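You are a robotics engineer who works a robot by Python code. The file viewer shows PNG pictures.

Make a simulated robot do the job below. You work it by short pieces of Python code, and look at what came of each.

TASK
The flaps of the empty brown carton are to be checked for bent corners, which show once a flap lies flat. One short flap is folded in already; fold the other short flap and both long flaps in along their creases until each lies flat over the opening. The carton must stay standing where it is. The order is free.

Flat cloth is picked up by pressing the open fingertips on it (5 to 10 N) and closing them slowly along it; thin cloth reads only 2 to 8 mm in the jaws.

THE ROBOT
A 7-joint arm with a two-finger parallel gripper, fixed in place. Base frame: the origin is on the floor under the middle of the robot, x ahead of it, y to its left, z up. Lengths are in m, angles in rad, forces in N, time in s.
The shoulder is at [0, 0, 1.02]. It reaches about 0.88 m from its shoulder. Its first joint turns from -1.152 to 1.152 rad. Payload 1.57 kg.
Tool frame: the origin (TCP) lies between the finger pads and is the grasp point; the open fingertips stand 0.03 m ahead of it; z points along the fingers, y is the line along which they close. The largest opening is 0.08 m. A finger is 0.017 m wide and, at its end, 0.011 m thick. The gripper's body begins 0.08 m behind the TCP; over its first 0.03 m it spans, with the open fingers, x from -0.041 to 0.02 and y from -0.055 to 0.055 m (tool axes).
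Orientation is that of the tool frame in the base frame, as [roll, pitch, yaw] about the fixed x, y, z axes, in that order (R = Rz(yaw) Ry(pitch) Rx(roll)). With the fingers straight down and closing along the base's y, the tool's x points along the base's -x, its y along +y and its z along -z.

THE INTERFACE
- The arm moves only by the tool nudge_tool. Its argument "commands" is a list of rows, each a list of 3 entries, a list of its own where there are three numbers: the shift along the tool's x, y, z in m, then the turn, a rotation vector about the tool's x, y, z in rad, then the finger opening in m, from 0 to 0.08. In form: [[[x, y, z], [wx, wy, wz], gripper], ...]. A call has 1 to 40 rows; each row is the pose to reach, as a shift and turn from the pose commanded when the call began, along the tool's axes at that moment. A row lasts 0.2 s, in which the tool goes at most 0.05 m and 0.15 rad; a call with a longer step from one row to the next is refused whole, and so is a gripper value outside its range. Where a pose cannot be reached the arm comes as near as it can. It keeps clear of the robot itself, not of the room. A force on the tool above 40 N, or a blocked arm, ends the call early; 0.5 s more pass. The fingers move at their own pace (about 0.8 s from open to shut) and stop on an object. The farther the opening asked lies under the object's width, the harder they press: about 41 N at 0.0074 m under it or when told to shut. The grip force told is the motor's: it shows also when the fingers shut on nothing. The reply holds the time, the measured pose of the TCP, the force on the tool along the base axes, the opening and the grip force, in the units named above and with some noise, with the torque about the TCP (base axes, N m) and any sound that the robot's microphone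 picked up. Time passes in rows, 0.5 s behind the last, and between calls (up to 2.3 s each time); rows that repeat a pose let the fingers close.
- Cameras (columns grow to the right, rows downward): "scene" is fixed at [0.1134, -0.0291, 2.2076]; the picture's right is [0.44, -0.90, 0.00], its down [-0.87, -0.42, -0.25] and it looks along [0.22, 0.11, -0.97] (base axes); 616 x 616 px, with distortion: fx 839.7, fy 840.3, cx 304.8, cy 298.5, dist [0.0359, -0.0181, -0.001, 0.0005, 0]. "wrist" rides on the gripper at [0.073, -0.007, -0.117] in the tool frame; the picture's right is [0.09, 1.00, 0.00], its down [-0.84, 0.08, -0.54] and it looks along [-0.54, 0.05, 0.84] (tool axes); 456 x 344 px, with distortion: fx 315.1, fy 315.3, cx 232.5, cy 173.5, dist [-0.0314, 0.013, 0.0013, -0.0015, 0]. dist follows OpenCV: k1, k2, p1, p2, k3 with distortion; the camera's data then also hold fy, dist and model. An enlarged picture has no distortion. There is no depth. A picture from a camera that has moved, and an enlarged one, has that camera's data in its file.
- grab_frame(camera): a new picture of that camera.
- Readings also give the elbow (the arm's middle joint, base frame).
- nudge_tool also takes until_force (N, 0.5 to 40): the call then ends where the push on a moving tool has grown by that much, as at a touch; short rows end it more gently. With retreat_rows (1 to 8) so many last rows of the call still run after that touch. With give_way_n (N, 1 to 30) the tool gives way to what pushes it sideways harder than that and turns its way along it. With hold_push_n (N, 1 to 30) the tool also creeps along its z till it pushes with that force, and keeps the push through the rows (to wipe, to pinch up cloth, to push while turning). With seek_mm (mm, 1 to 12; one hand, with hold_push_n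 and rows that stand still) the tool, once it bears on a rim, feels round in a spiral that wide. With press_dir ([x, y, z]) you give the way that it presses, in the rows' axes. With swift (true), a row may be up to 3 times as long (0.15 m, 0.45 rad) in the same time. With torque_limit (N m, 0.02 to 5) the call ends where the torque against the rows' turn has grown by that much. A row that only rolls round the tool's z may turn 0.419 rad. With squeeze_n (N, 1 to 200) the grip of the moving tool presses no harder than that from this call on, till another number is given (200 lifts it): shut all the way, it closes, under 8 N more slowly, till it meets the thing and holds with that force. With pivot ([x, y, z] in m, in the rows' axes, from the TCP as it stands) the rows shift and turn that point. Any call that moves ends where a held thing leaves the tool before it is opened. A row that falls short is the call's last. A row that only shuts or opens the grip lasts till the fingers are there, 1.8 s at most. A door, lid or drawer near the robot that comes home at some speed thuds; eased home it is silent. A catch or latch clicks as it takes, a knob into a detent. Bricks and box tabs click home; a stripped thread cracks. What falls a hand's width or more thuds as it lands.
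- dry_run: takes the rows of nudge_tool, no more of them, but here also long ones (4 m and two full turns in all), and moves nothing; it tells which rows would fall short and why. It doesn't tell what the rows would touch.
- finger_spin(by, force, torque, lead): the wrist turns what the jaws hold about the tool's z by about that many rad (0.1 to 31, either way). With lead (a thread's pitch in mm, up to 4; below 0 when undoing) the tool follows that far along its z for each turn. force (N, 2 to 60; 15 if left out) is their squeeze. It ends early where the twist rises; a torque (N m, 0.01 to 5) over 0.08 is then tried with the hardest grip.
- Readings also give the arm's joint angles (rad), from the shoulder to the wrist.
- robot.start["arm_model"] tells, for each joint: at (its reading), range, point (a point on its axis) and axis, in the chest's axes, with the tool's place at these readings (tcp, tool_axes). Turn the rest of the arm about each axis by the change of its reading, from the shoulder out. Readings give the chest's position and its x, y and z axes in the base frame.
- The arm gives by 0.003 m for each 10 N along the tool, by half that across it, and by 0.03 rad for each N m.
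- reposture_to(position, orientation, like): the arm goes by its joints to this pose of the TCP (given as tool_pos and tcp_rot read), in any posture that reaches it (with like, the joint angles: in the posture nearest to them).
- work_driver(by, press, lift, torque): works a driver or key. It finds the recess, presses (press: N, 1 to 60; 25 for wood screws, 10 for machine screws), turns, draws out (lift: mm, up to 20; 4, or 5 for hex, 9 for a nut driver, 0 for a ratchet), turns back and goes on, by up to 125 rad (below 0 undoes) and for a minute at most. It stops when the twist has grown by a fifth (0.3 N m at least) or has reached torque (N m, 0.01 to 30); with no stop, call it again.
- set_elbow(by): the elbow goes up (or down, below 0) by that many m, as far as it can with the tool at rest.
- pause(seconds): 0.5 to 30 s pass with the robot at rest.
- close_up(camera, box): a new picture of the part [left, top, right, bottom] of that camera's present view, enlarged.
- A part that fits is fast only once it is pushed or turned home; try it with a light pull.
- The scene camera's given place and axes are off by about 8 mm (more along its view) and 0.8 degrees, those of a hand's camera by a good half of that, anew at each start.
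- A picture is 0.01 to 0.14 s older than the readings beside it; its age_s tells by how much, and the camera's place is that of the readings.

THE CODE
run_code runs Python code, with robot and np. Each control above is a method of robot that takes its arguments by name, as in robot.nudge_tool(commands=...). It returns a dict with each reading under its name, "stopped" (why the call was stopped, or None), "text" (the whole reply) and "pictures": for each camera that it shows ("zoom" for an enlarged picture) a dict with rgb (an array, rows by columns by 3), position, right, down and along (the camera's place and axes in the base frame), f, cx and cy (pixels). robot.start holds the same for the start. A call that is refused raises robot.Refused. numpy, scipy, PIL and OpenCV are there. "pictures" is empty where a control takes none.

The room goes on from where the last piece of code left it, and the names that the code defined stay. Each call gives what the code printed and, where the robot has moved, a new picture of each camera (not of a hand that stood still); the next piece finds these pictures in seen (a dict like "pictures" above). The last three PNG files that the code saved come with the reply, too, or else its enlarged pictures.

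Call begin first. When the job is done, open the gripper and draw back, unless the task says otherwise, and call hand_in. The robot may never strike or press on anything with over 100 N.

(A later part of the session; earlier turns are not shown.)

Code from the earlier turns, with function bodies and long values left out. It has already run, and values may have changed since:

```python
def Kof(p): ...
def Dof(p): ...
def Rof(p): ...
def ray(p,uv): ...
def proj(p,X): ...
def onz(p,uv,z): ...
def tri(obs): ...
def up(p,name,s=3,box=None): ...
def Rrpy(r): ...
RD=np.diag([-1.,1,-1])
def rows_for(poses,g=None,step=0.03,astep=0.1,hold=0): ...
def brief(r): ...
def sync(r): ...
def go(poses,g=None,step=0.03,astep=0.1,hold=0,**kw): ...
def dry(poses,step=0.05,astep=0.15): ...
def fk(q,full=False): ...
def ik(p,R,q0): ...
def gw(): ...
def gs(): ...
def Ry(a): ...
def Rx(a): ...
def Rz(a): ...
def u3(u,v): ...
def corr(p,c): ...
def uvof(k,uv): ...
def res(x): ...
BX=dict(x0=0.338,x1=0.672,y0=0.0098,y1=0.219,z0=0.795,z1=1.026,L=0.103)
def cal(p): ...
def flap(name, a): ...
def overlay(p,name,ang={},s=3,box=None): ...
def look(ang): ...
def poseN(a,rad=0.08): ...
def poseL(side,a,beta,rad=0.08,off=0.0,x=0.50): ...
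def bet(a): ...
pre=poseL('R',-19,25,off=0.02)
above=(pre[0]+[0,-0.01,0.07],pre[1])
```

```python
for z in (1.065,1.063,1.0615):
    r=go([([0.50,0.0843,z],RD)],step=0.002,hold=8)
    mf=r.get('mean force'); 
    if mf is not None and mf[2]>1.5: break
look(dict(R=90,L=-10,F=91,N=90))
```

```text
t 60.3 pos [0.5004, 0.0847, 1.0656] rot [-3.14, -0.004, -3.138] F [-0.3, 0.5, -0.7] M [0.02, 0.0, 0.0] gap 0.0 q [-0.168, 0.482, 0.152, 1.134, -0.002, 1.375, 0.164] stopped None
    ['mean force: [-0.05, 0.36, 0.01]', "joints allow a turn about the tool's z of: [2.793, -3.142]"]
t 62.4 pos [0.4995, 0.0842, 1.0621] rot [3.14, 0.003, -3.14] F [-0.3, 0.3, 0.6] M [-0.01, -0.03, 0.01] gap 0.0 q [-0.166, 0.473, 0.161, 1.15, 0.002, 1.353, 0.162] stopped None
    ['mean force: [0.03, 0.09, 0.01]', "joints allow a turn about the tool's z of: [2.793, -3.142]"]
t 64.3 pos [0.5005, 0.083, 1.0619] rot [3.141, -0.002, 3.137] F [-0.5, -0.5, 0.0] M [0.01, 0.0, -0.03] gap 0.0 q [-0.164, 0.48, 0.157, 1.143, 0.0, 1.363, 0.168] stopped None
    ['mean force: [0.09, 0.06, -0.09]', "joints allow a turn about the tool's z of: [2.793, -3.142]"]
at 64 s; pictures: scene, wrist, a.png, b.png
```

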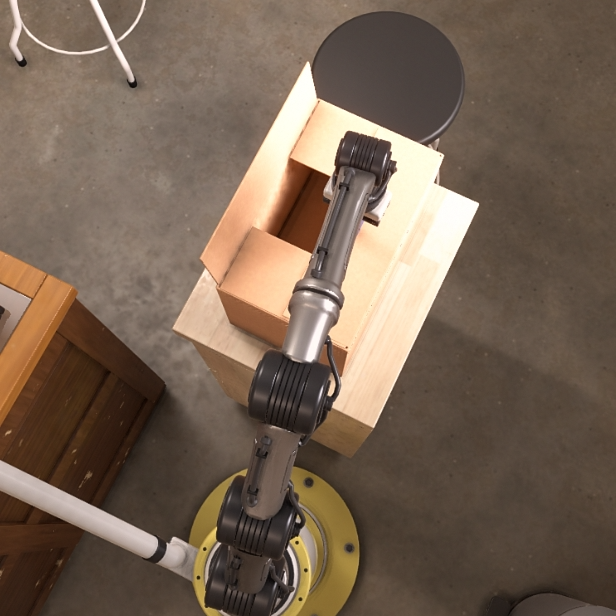

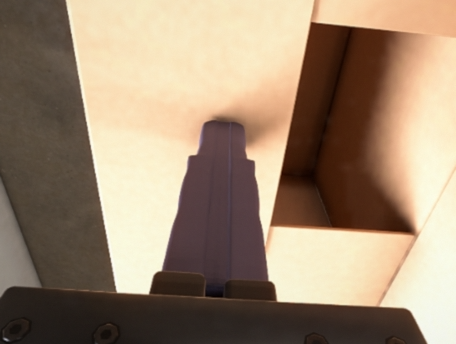

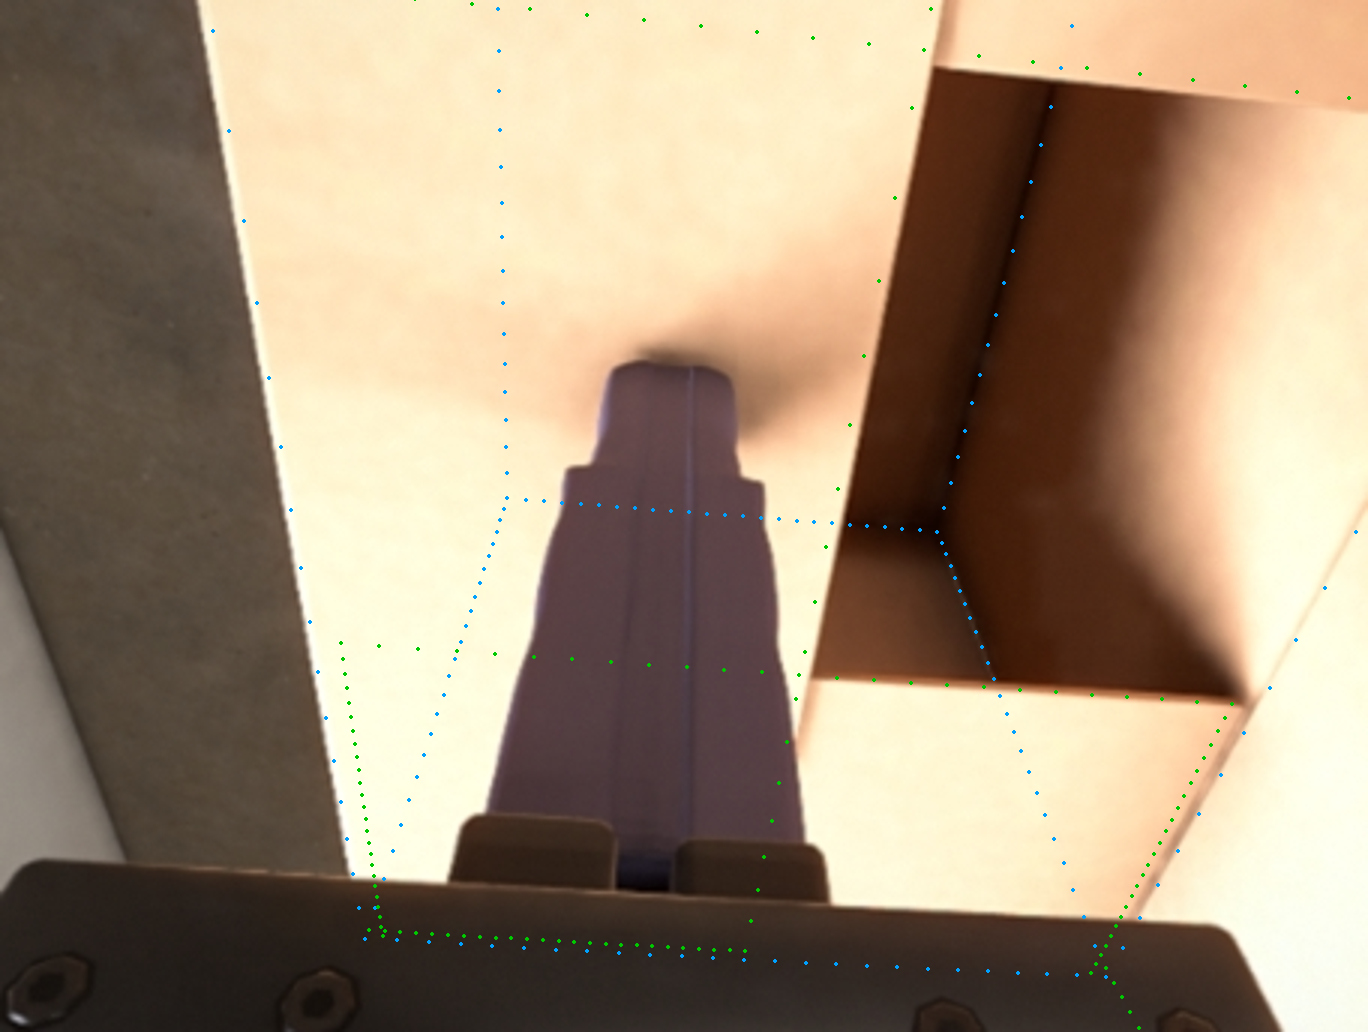

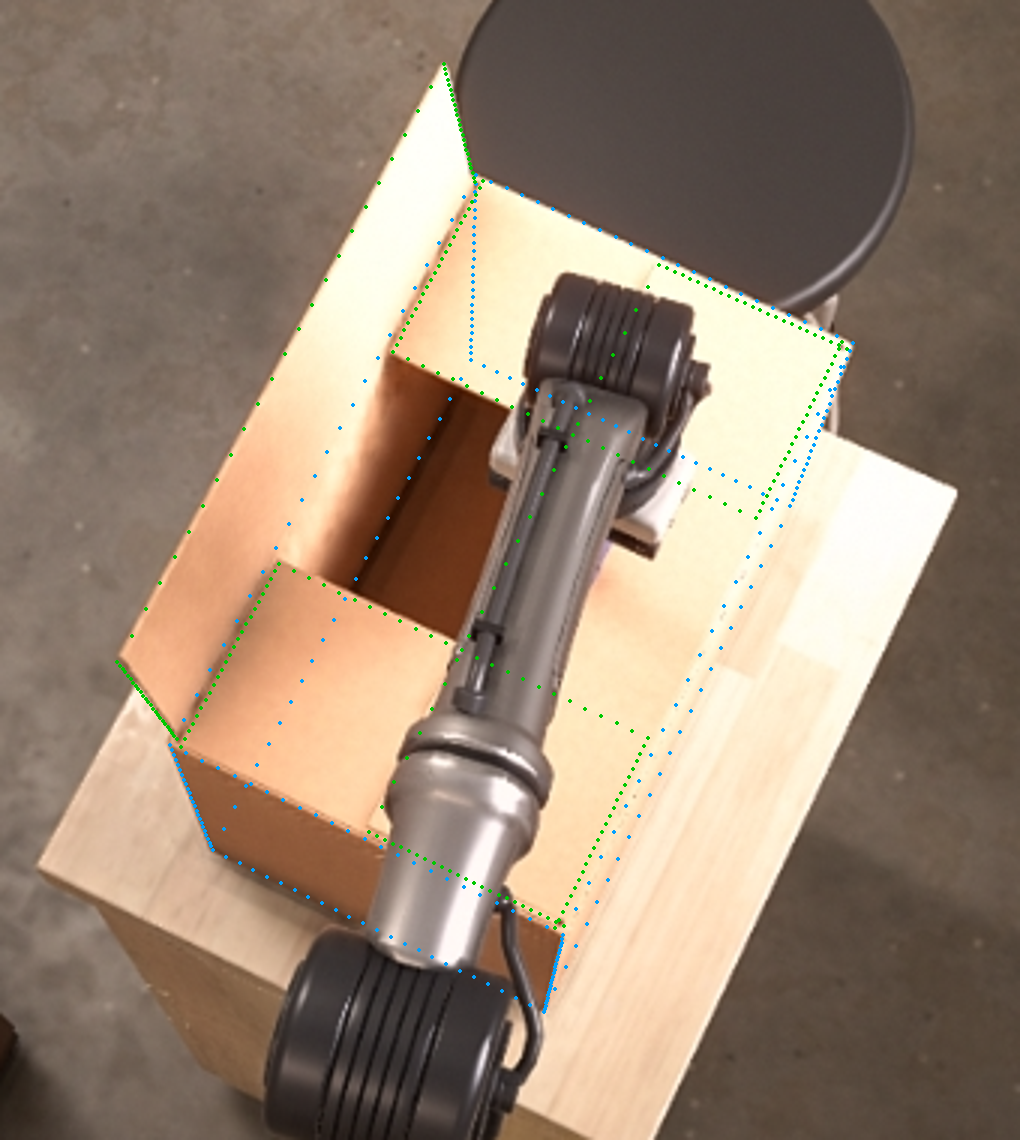

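```python
r=go([([0.50,0.0843,1.060],RD)],step=0.002,hold=10)
overlay(gw(),'c.png',dict(R=90,L=-10,F=91,N=90))
r=go([([0.50,0.0843,1.10],RD),([0.48,0.11,1.21],RD)],step=0.02,hold=1)
pre=poseL('L',-10,24,off=0.02);print(pre)
above=(pre[0]+[-0.005,0.01,0.075],pre[1])
dry([([0.46,0.22,1.21],Rx(-0.2)@RD),above,pre]+[poseL('L',a,bet(a)) for a in range(-10,91,10)])
look(dict(R=90,L=-10,F=91,N=90))
```

```text
t 66.8 pos [0.5005, 0.0834, 1.0605] rot [3.141, -0.002, 3.137] F [-0.2, -0.4, 0.3] M [0.02, 0.01, 0.0] gap 0.0 q [-0.168, 0.478, 0.161, 1.147, 0.0, 1.358, 0.171] stopped None
    ['mean force: [-0.2, 0.02, 0.01]', "joints allow a turn about the tool's z of: [2.793, -3.142]"]
t 68.9 pos [0.4794, 0.1132, 1.2093] rot [3.142, 0.001, -3.137] F [0.3, 0.3, -0.5] M [-0.03, 0.0, 0.02] gap 0.0 q [-0.232, 0.604, -0.072, 0.738, -0.002, 1.869, 0.227] stopped None
    ["joints allow a turn about the tool's z of: [2.793, -3.142]"]
(array([0.5   , 0.2735, 1.1243]), array([[-1.    ,  0.    ,  0.    ],
       [ 0.    ,  0.9135, -0.4067],
       [ 0.    , -0.4067, -0.9135]]))
18 would fall short: row 3, 4, 5, 6, 7, 8, 9 (row 3: joint 6 at its end (1 is at the shoulder); short by 0.034 m and 0.07 rad; another posture of the arm reaches the last pose)
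at 69 s; pictures: scene, wrist, c.png, a.png, b.png
```

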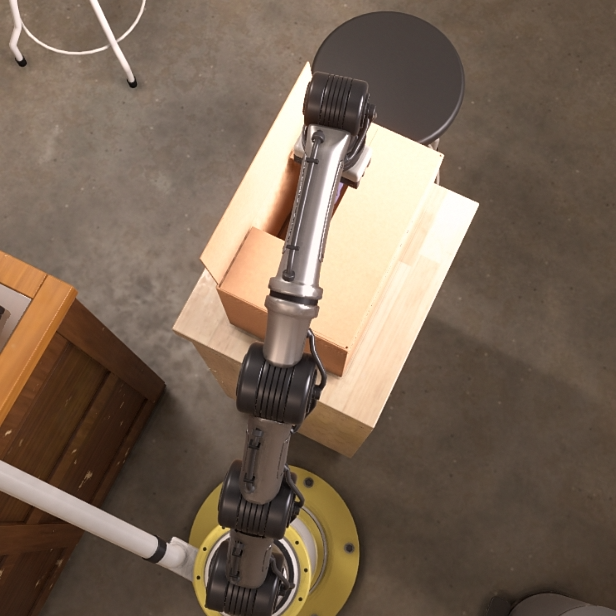

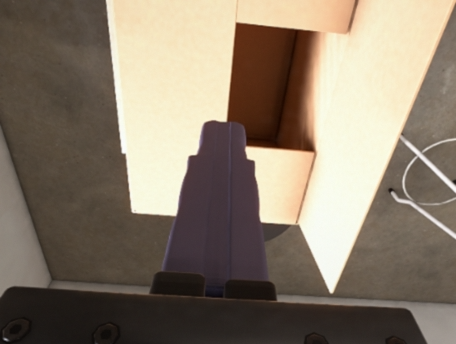

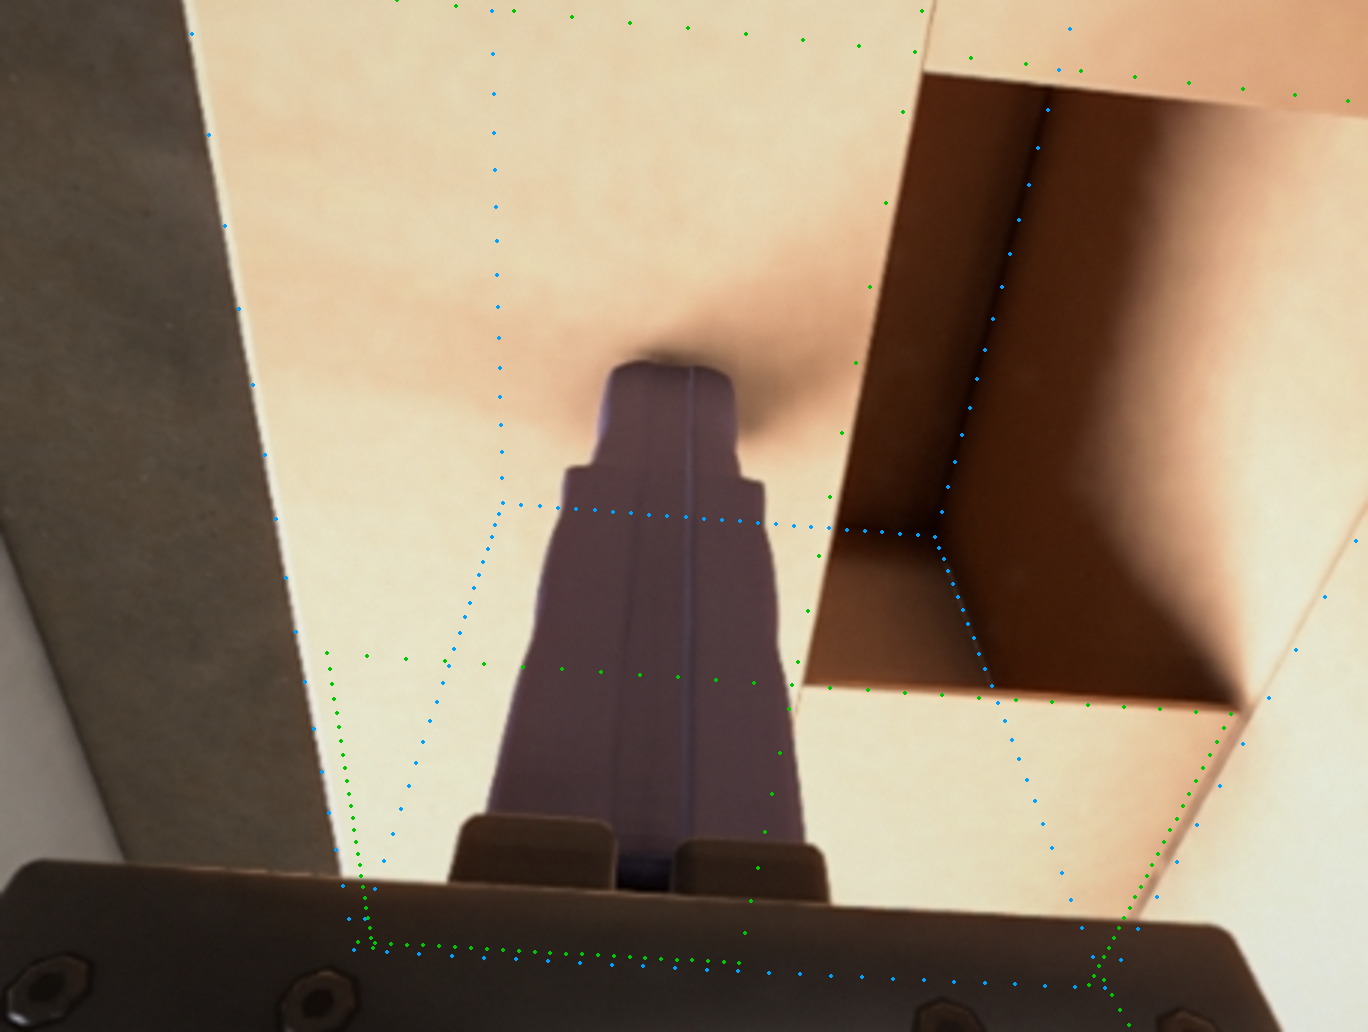

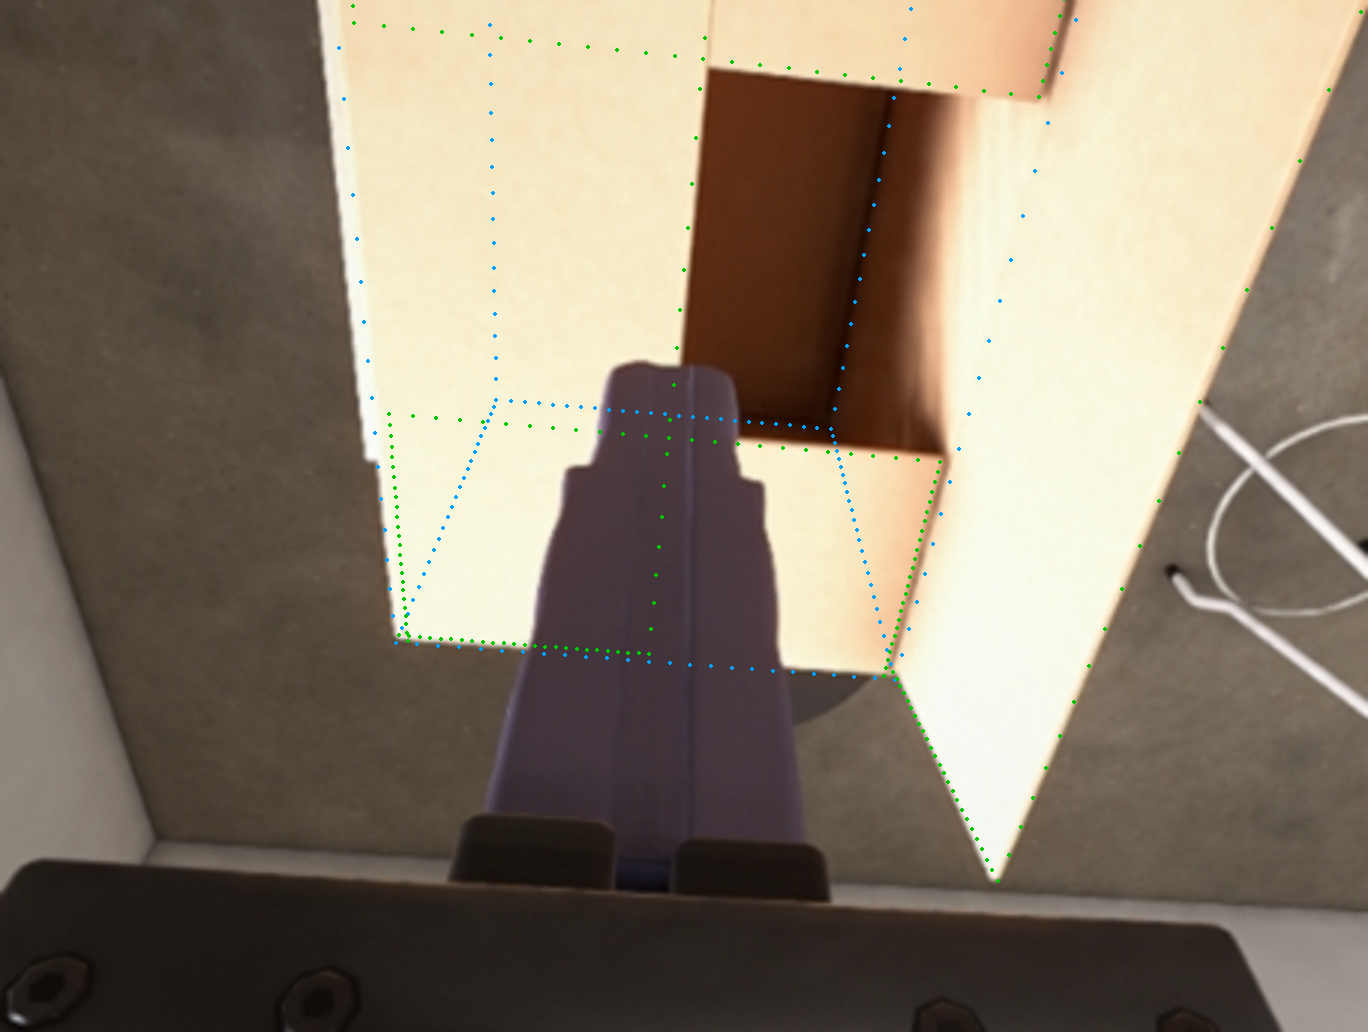

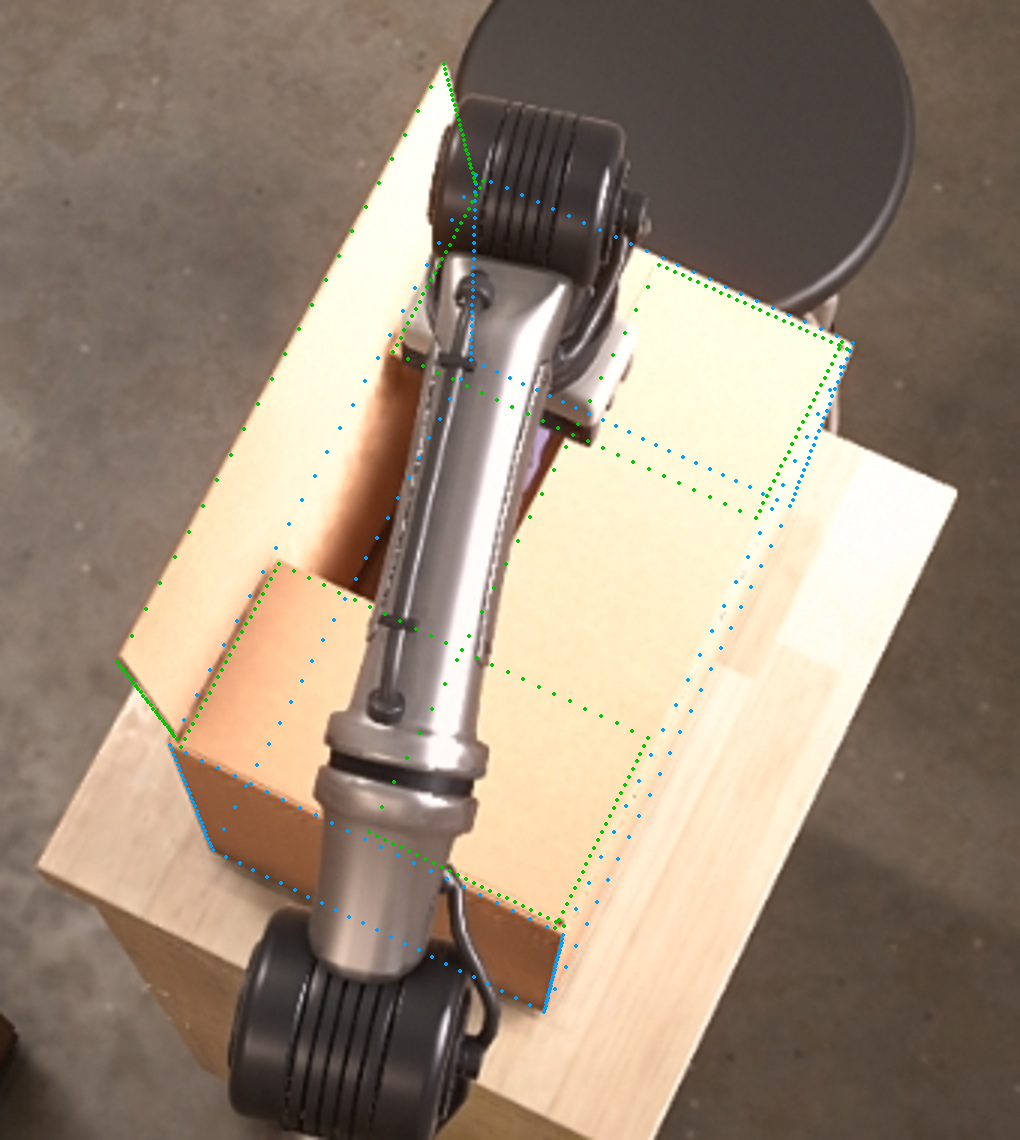

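```python
def poseL2(a,rad=0.08,off=0.0,x=0.50):
    beta=float(np.interp(a,[-10,60],[17,0]));gam=float(np.interp(a,[-10,70],[22,0]))
    ar=np.radians(a);h=np.array([x,BX['y1']-.0015,BX['z1']+0.003])
    n=np.array([0,np.cos(ar),np.sin(ar)])
    c=h+rad*np.array([0,-np.sin(ar),np.cos(ar)])+(0.0015+0.004+off)*n
    R=Rx(-np.radians(beta))@Ry(-np.radians(gam))@RD
    return (c-R@np.array([0.004*min(1,gam/5),-0.007,0.026]),R)
pre=poseL2(-10,off=0.02);print(pre)
above=(pre[0]+[-0.01,0.005,0.07],pre[1])
path=[([0.46,0.16,1.205],Ry(-0.38)@RD),above]
d=dry(path+[pre]+[poseL2(a) for a in range(-10,91,10)])
if 'every row' in d['text']:
    r=go(path,hold=1)
    r=go([pre],step=0.015,hold=3)
    look(dict(R=90,L=-10,F=91,N=90))
```

```text
(array([0.494 , 0.2707, 1.1258]), array([[-0.9272,  0.    ,  0.3746],
       [-0.1095,  0.9563, -0.2711],
       [-0.3582, -0.2924, -0.8867]]))
19 every row is in reach
t 71.0 pos [0.4835, 0.2758, 1.196] rot [-2.82, 0.365, -3.019] F [-0.3, 0.0, -1.0] M [-0.01, -0.03, -0.01] gap 0.0 q [-0.696, 0.67, -0.04, 0.716, -0.468, 1.66, 0.56] stopped None
    ["joints allow a turn about the tool's z of: [2.443, -3.491]"]
t 72.7 pos [0.4936, 0.27, 1.1254] rot [-2.823, 0.372, -3.029] F [0.7, -0.4, 0.2] M [-0.02, -0.01, 0.01] gap 0.0 q [-0.679, 0.569, 0.093, 0.949, -0.473, 1.412, 0.675] stopped None
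    ['mean force: [0.07, 0.14, -0.49]', "joints allow a turn about the tool's z of: [2.269, -3.665]"]
at 73 s; pictures: scene, wrist, a.png, b.png
```

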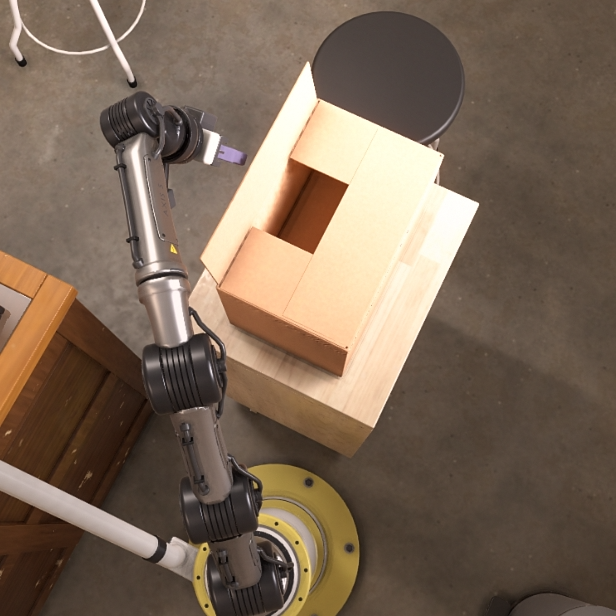

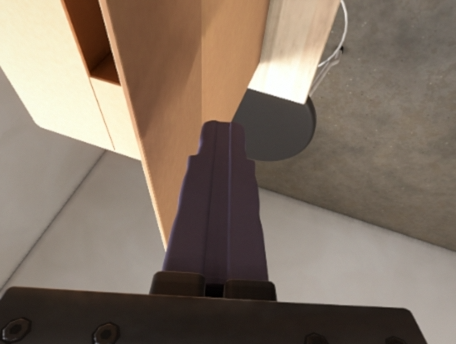

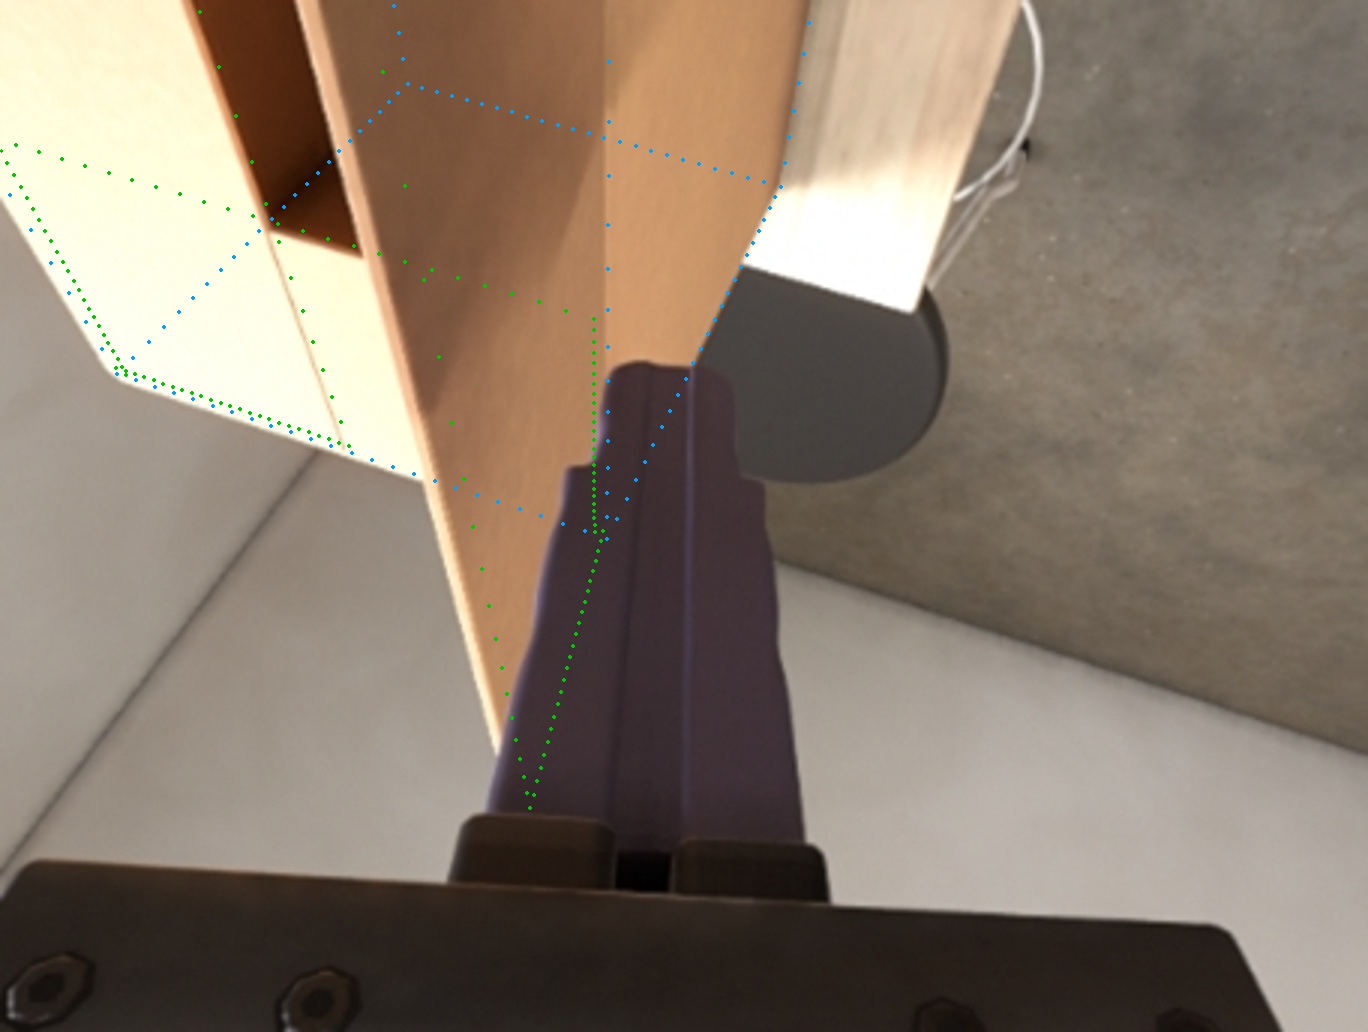

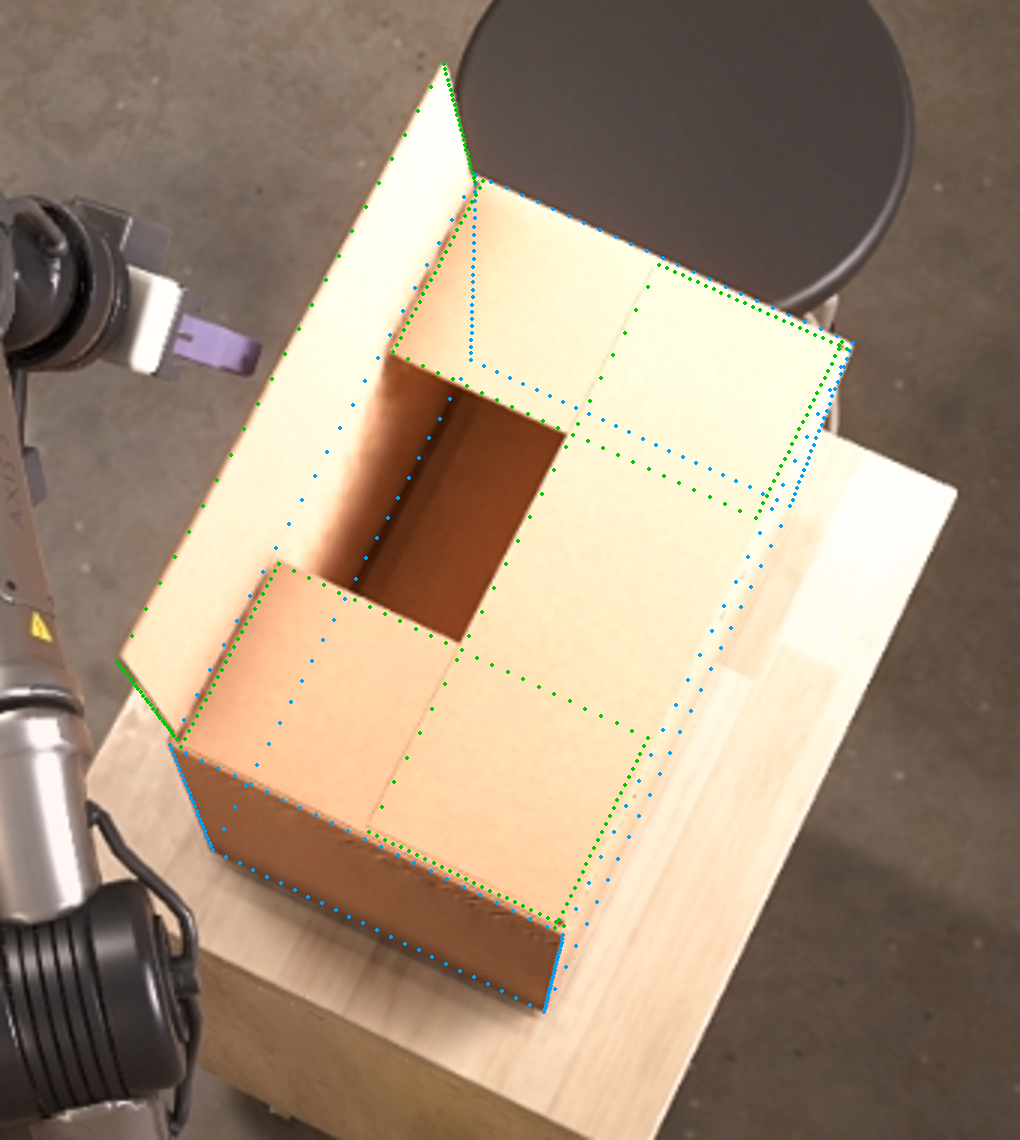

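```python
r=go([poseL2(a) for a in range(-10,39,4)],step=0.008,hold=3)
overlay(gs(),'c.png',dict(R=90,L=38,F=91,N=90),box=(160,40,500,420))
if r['stopped'] is None and np.linalg.norm(r.get('mean force',[0,0,0]))<1.5:
    r=go([poseL2(a) for a in range(42,83,4)],step=0.008,hold=6)
look(dict(R=90,L=82,F=91,N=90))
```

```text
t 76.7 pos [0.5, 0.1787, 1.1212] rot [-3.053, 0.149, -3.128] F [0.3, -0.1, -0.1] M [-0.01, 0.01, -0.03] gap 0.0 q [-0.405, 0.504, 0.093, 1.005, -0.14, 1.436, 0.407] stopped None
    ['mean force: [0.23, 0.22, -0.1]', "joints allow a turn about the tool's z of: [2.443, -3.316]"]
t 80.2 pos [0.4998, 0.1482, 1.0719] rot [-3.14, 0.002, -3.141] F [0.1, -0.6, 0.7] M [0.0, 0.0, 0.0] gap 0.0 q [-0.288, 0.529, 0.138, 1.052, -0.002, 1.421, 0.288] stopped None
    ['mean force: [0.2, 0.17, -0.08]', "joints allow a turn about the tool's z of: [2.618, -3.142]"]
at 80 s; pictures: scene, wrist, c.png, a.png, b.png
```

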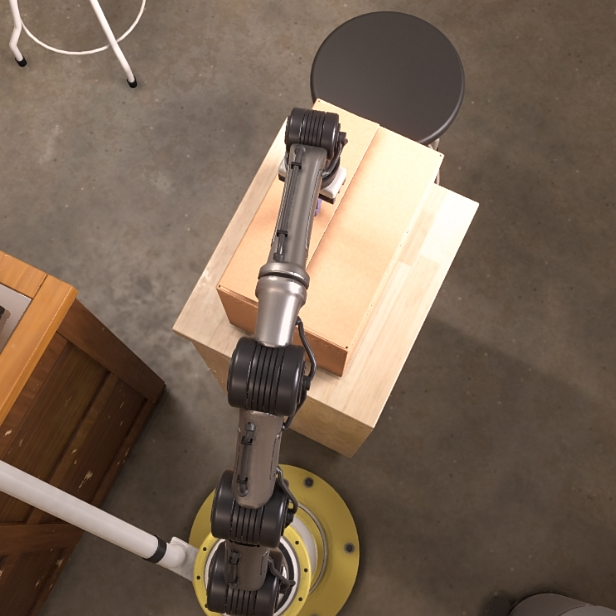

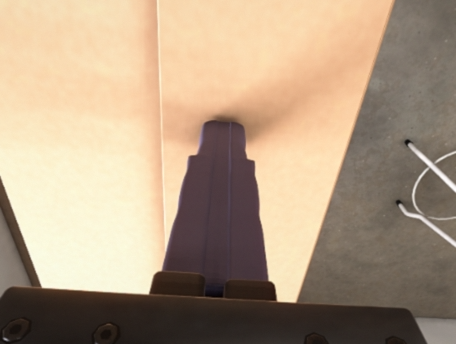

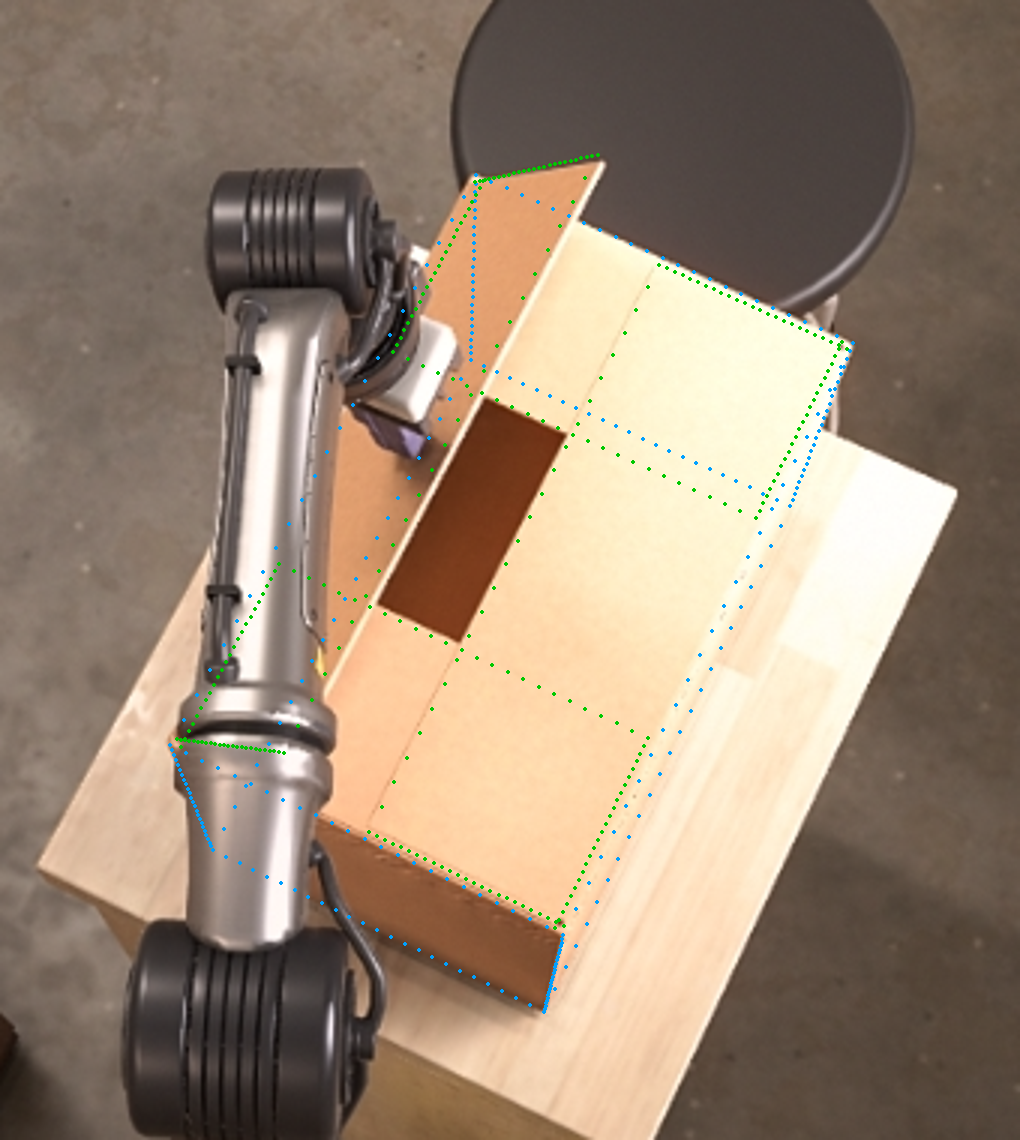

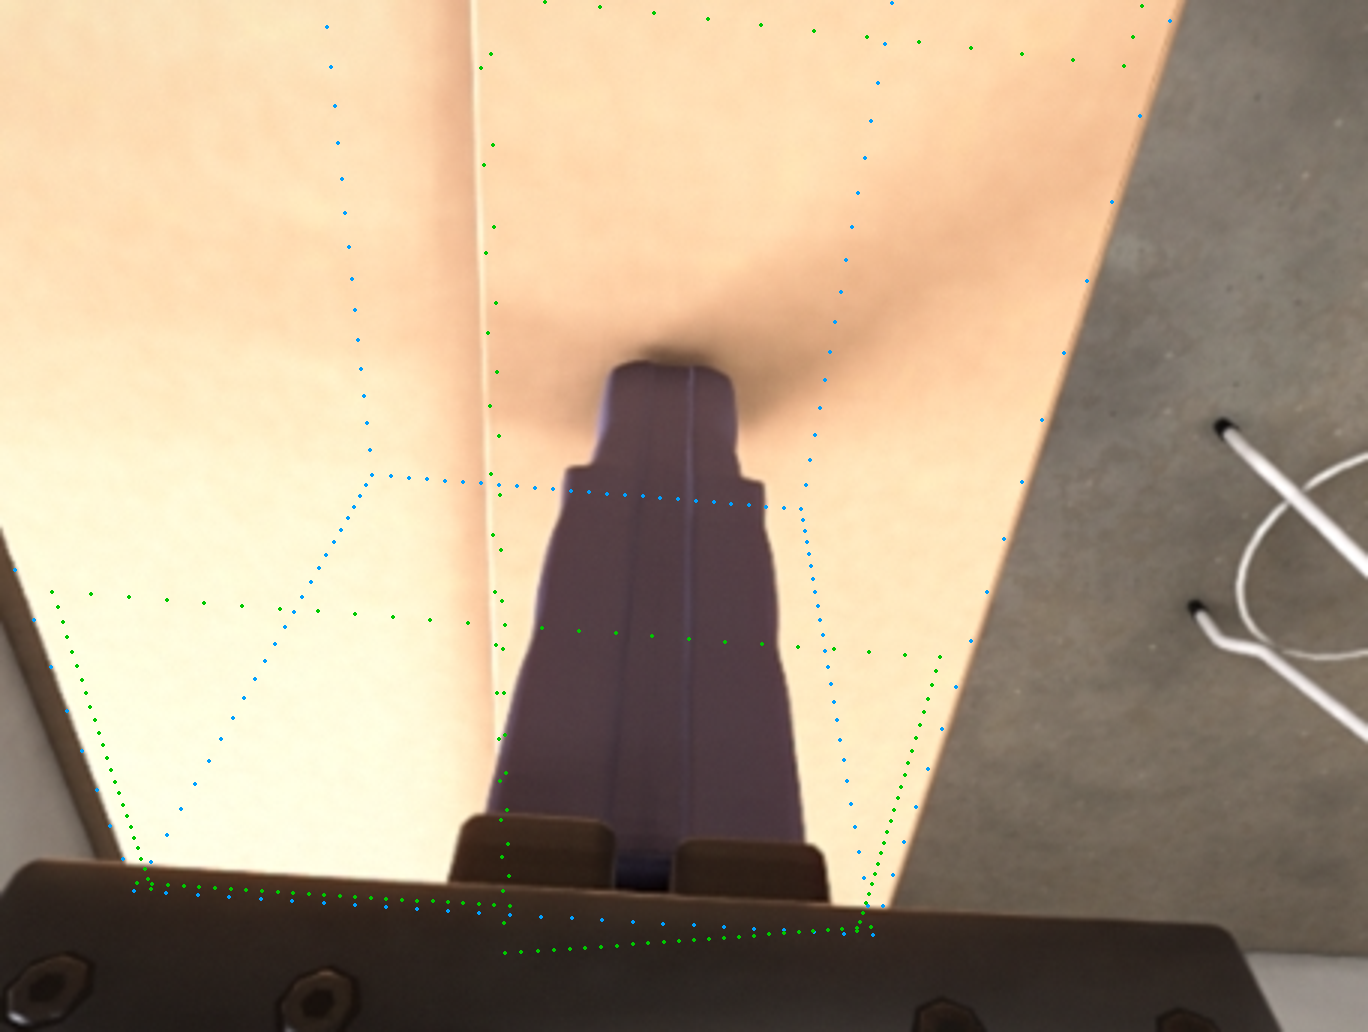

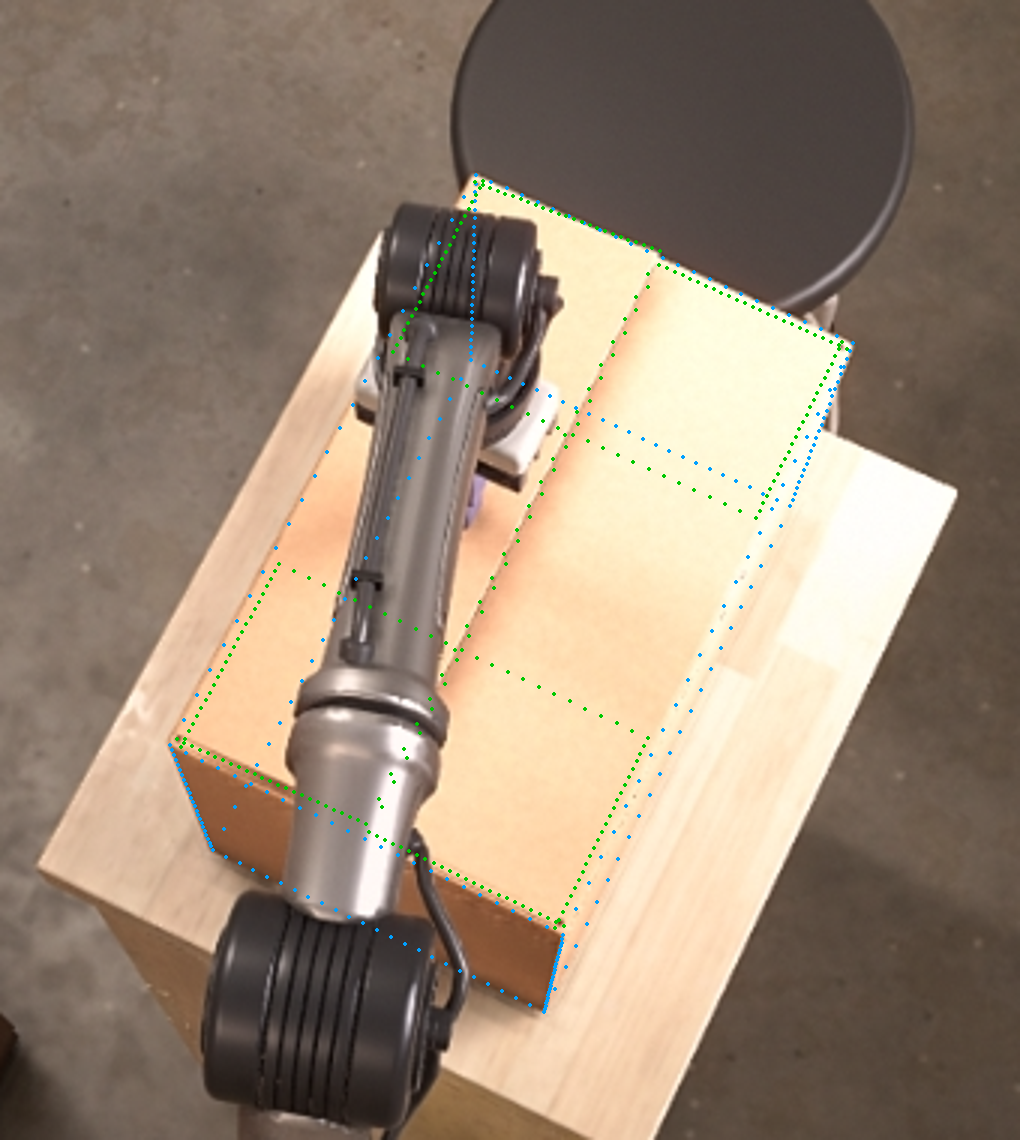

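```python
for z in (1.065,1.062,1.060):
    r=go([([0.50,0.1465,z],RD)],step=0.002,hold=8)
    mf=r.get('mean force')
    if mf is not None and mf[2]>1.5: break
up(gw(),'c.png')
r=go([([0.50,0.1465,1.10],RD),([0.40,0.115,1.17],RD)],step=0.02,hold=3)
up(gw(),'a.png')
```

```text
t 82.7 pos [0.5023, 0.1473, 1.0651] rot [-3.14, 0.002, -3.141] F [0.0, -0.8, -0.1] M [0.0, 0.0, 0.04] gap 0.0 q [-0.286, 0.527, 0.148, 1.065, -0.002, 1.4, 0.286] stopped None
    ['mean force: [0.01, -0.02, -0.08]', "joints allow a turn about the tool's z of: [2.618, -3.142]"]
t 84.8 pos [0.499, 0.1465, 1.0629] rot [-3.14, 0.003, -3.139] F [1.4, 1.1, 1.9] M [-0.05, -0.06, 0.02] gap 0.0 q [-0.286, 0.513, 0.157, 1.084, -0.002, 1.384, 0.284] stopped None
    ['mean force: [1.15, 0.51, 1.3]', "joints allow a turn about the tool's z of: [2.618, -3.142]"]
t 86.9 pos [0.4994, 0.1464, 1.0627] rot [3.14, -0.009, -3.141] F [-2.1, -1.3, 6.4] M [-0.06, 0.03, 0.03] gap 0.0 q [-0.283, 0.525, 0.152, 1.072, 0.003, 1.4, 0.281] stopped None
    ['mean force: [-2.91, -0.82, 7.3]', "joints allow a turn about the tool's z of: [2.618, -3.142]"]
t 89.4 pos [0.401, 0.1143, 1.165] rot [-3.138, 0.002, 3.141] F [0.2, -0.5, -0.4] M [-0.01, -0.02, 0.0] gap 0.0 q [-0.279, 0.209, 0.122, 1.267, -0.003, 1.541, 0.279] stopped None
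    ['mean force: [-0.26, -0.53, -0.04]', "joints allow a turn about the tool's z of: [2.618, -3.142]"]
at 89 s; pictures: scene, wrist, c.png, a.png
```

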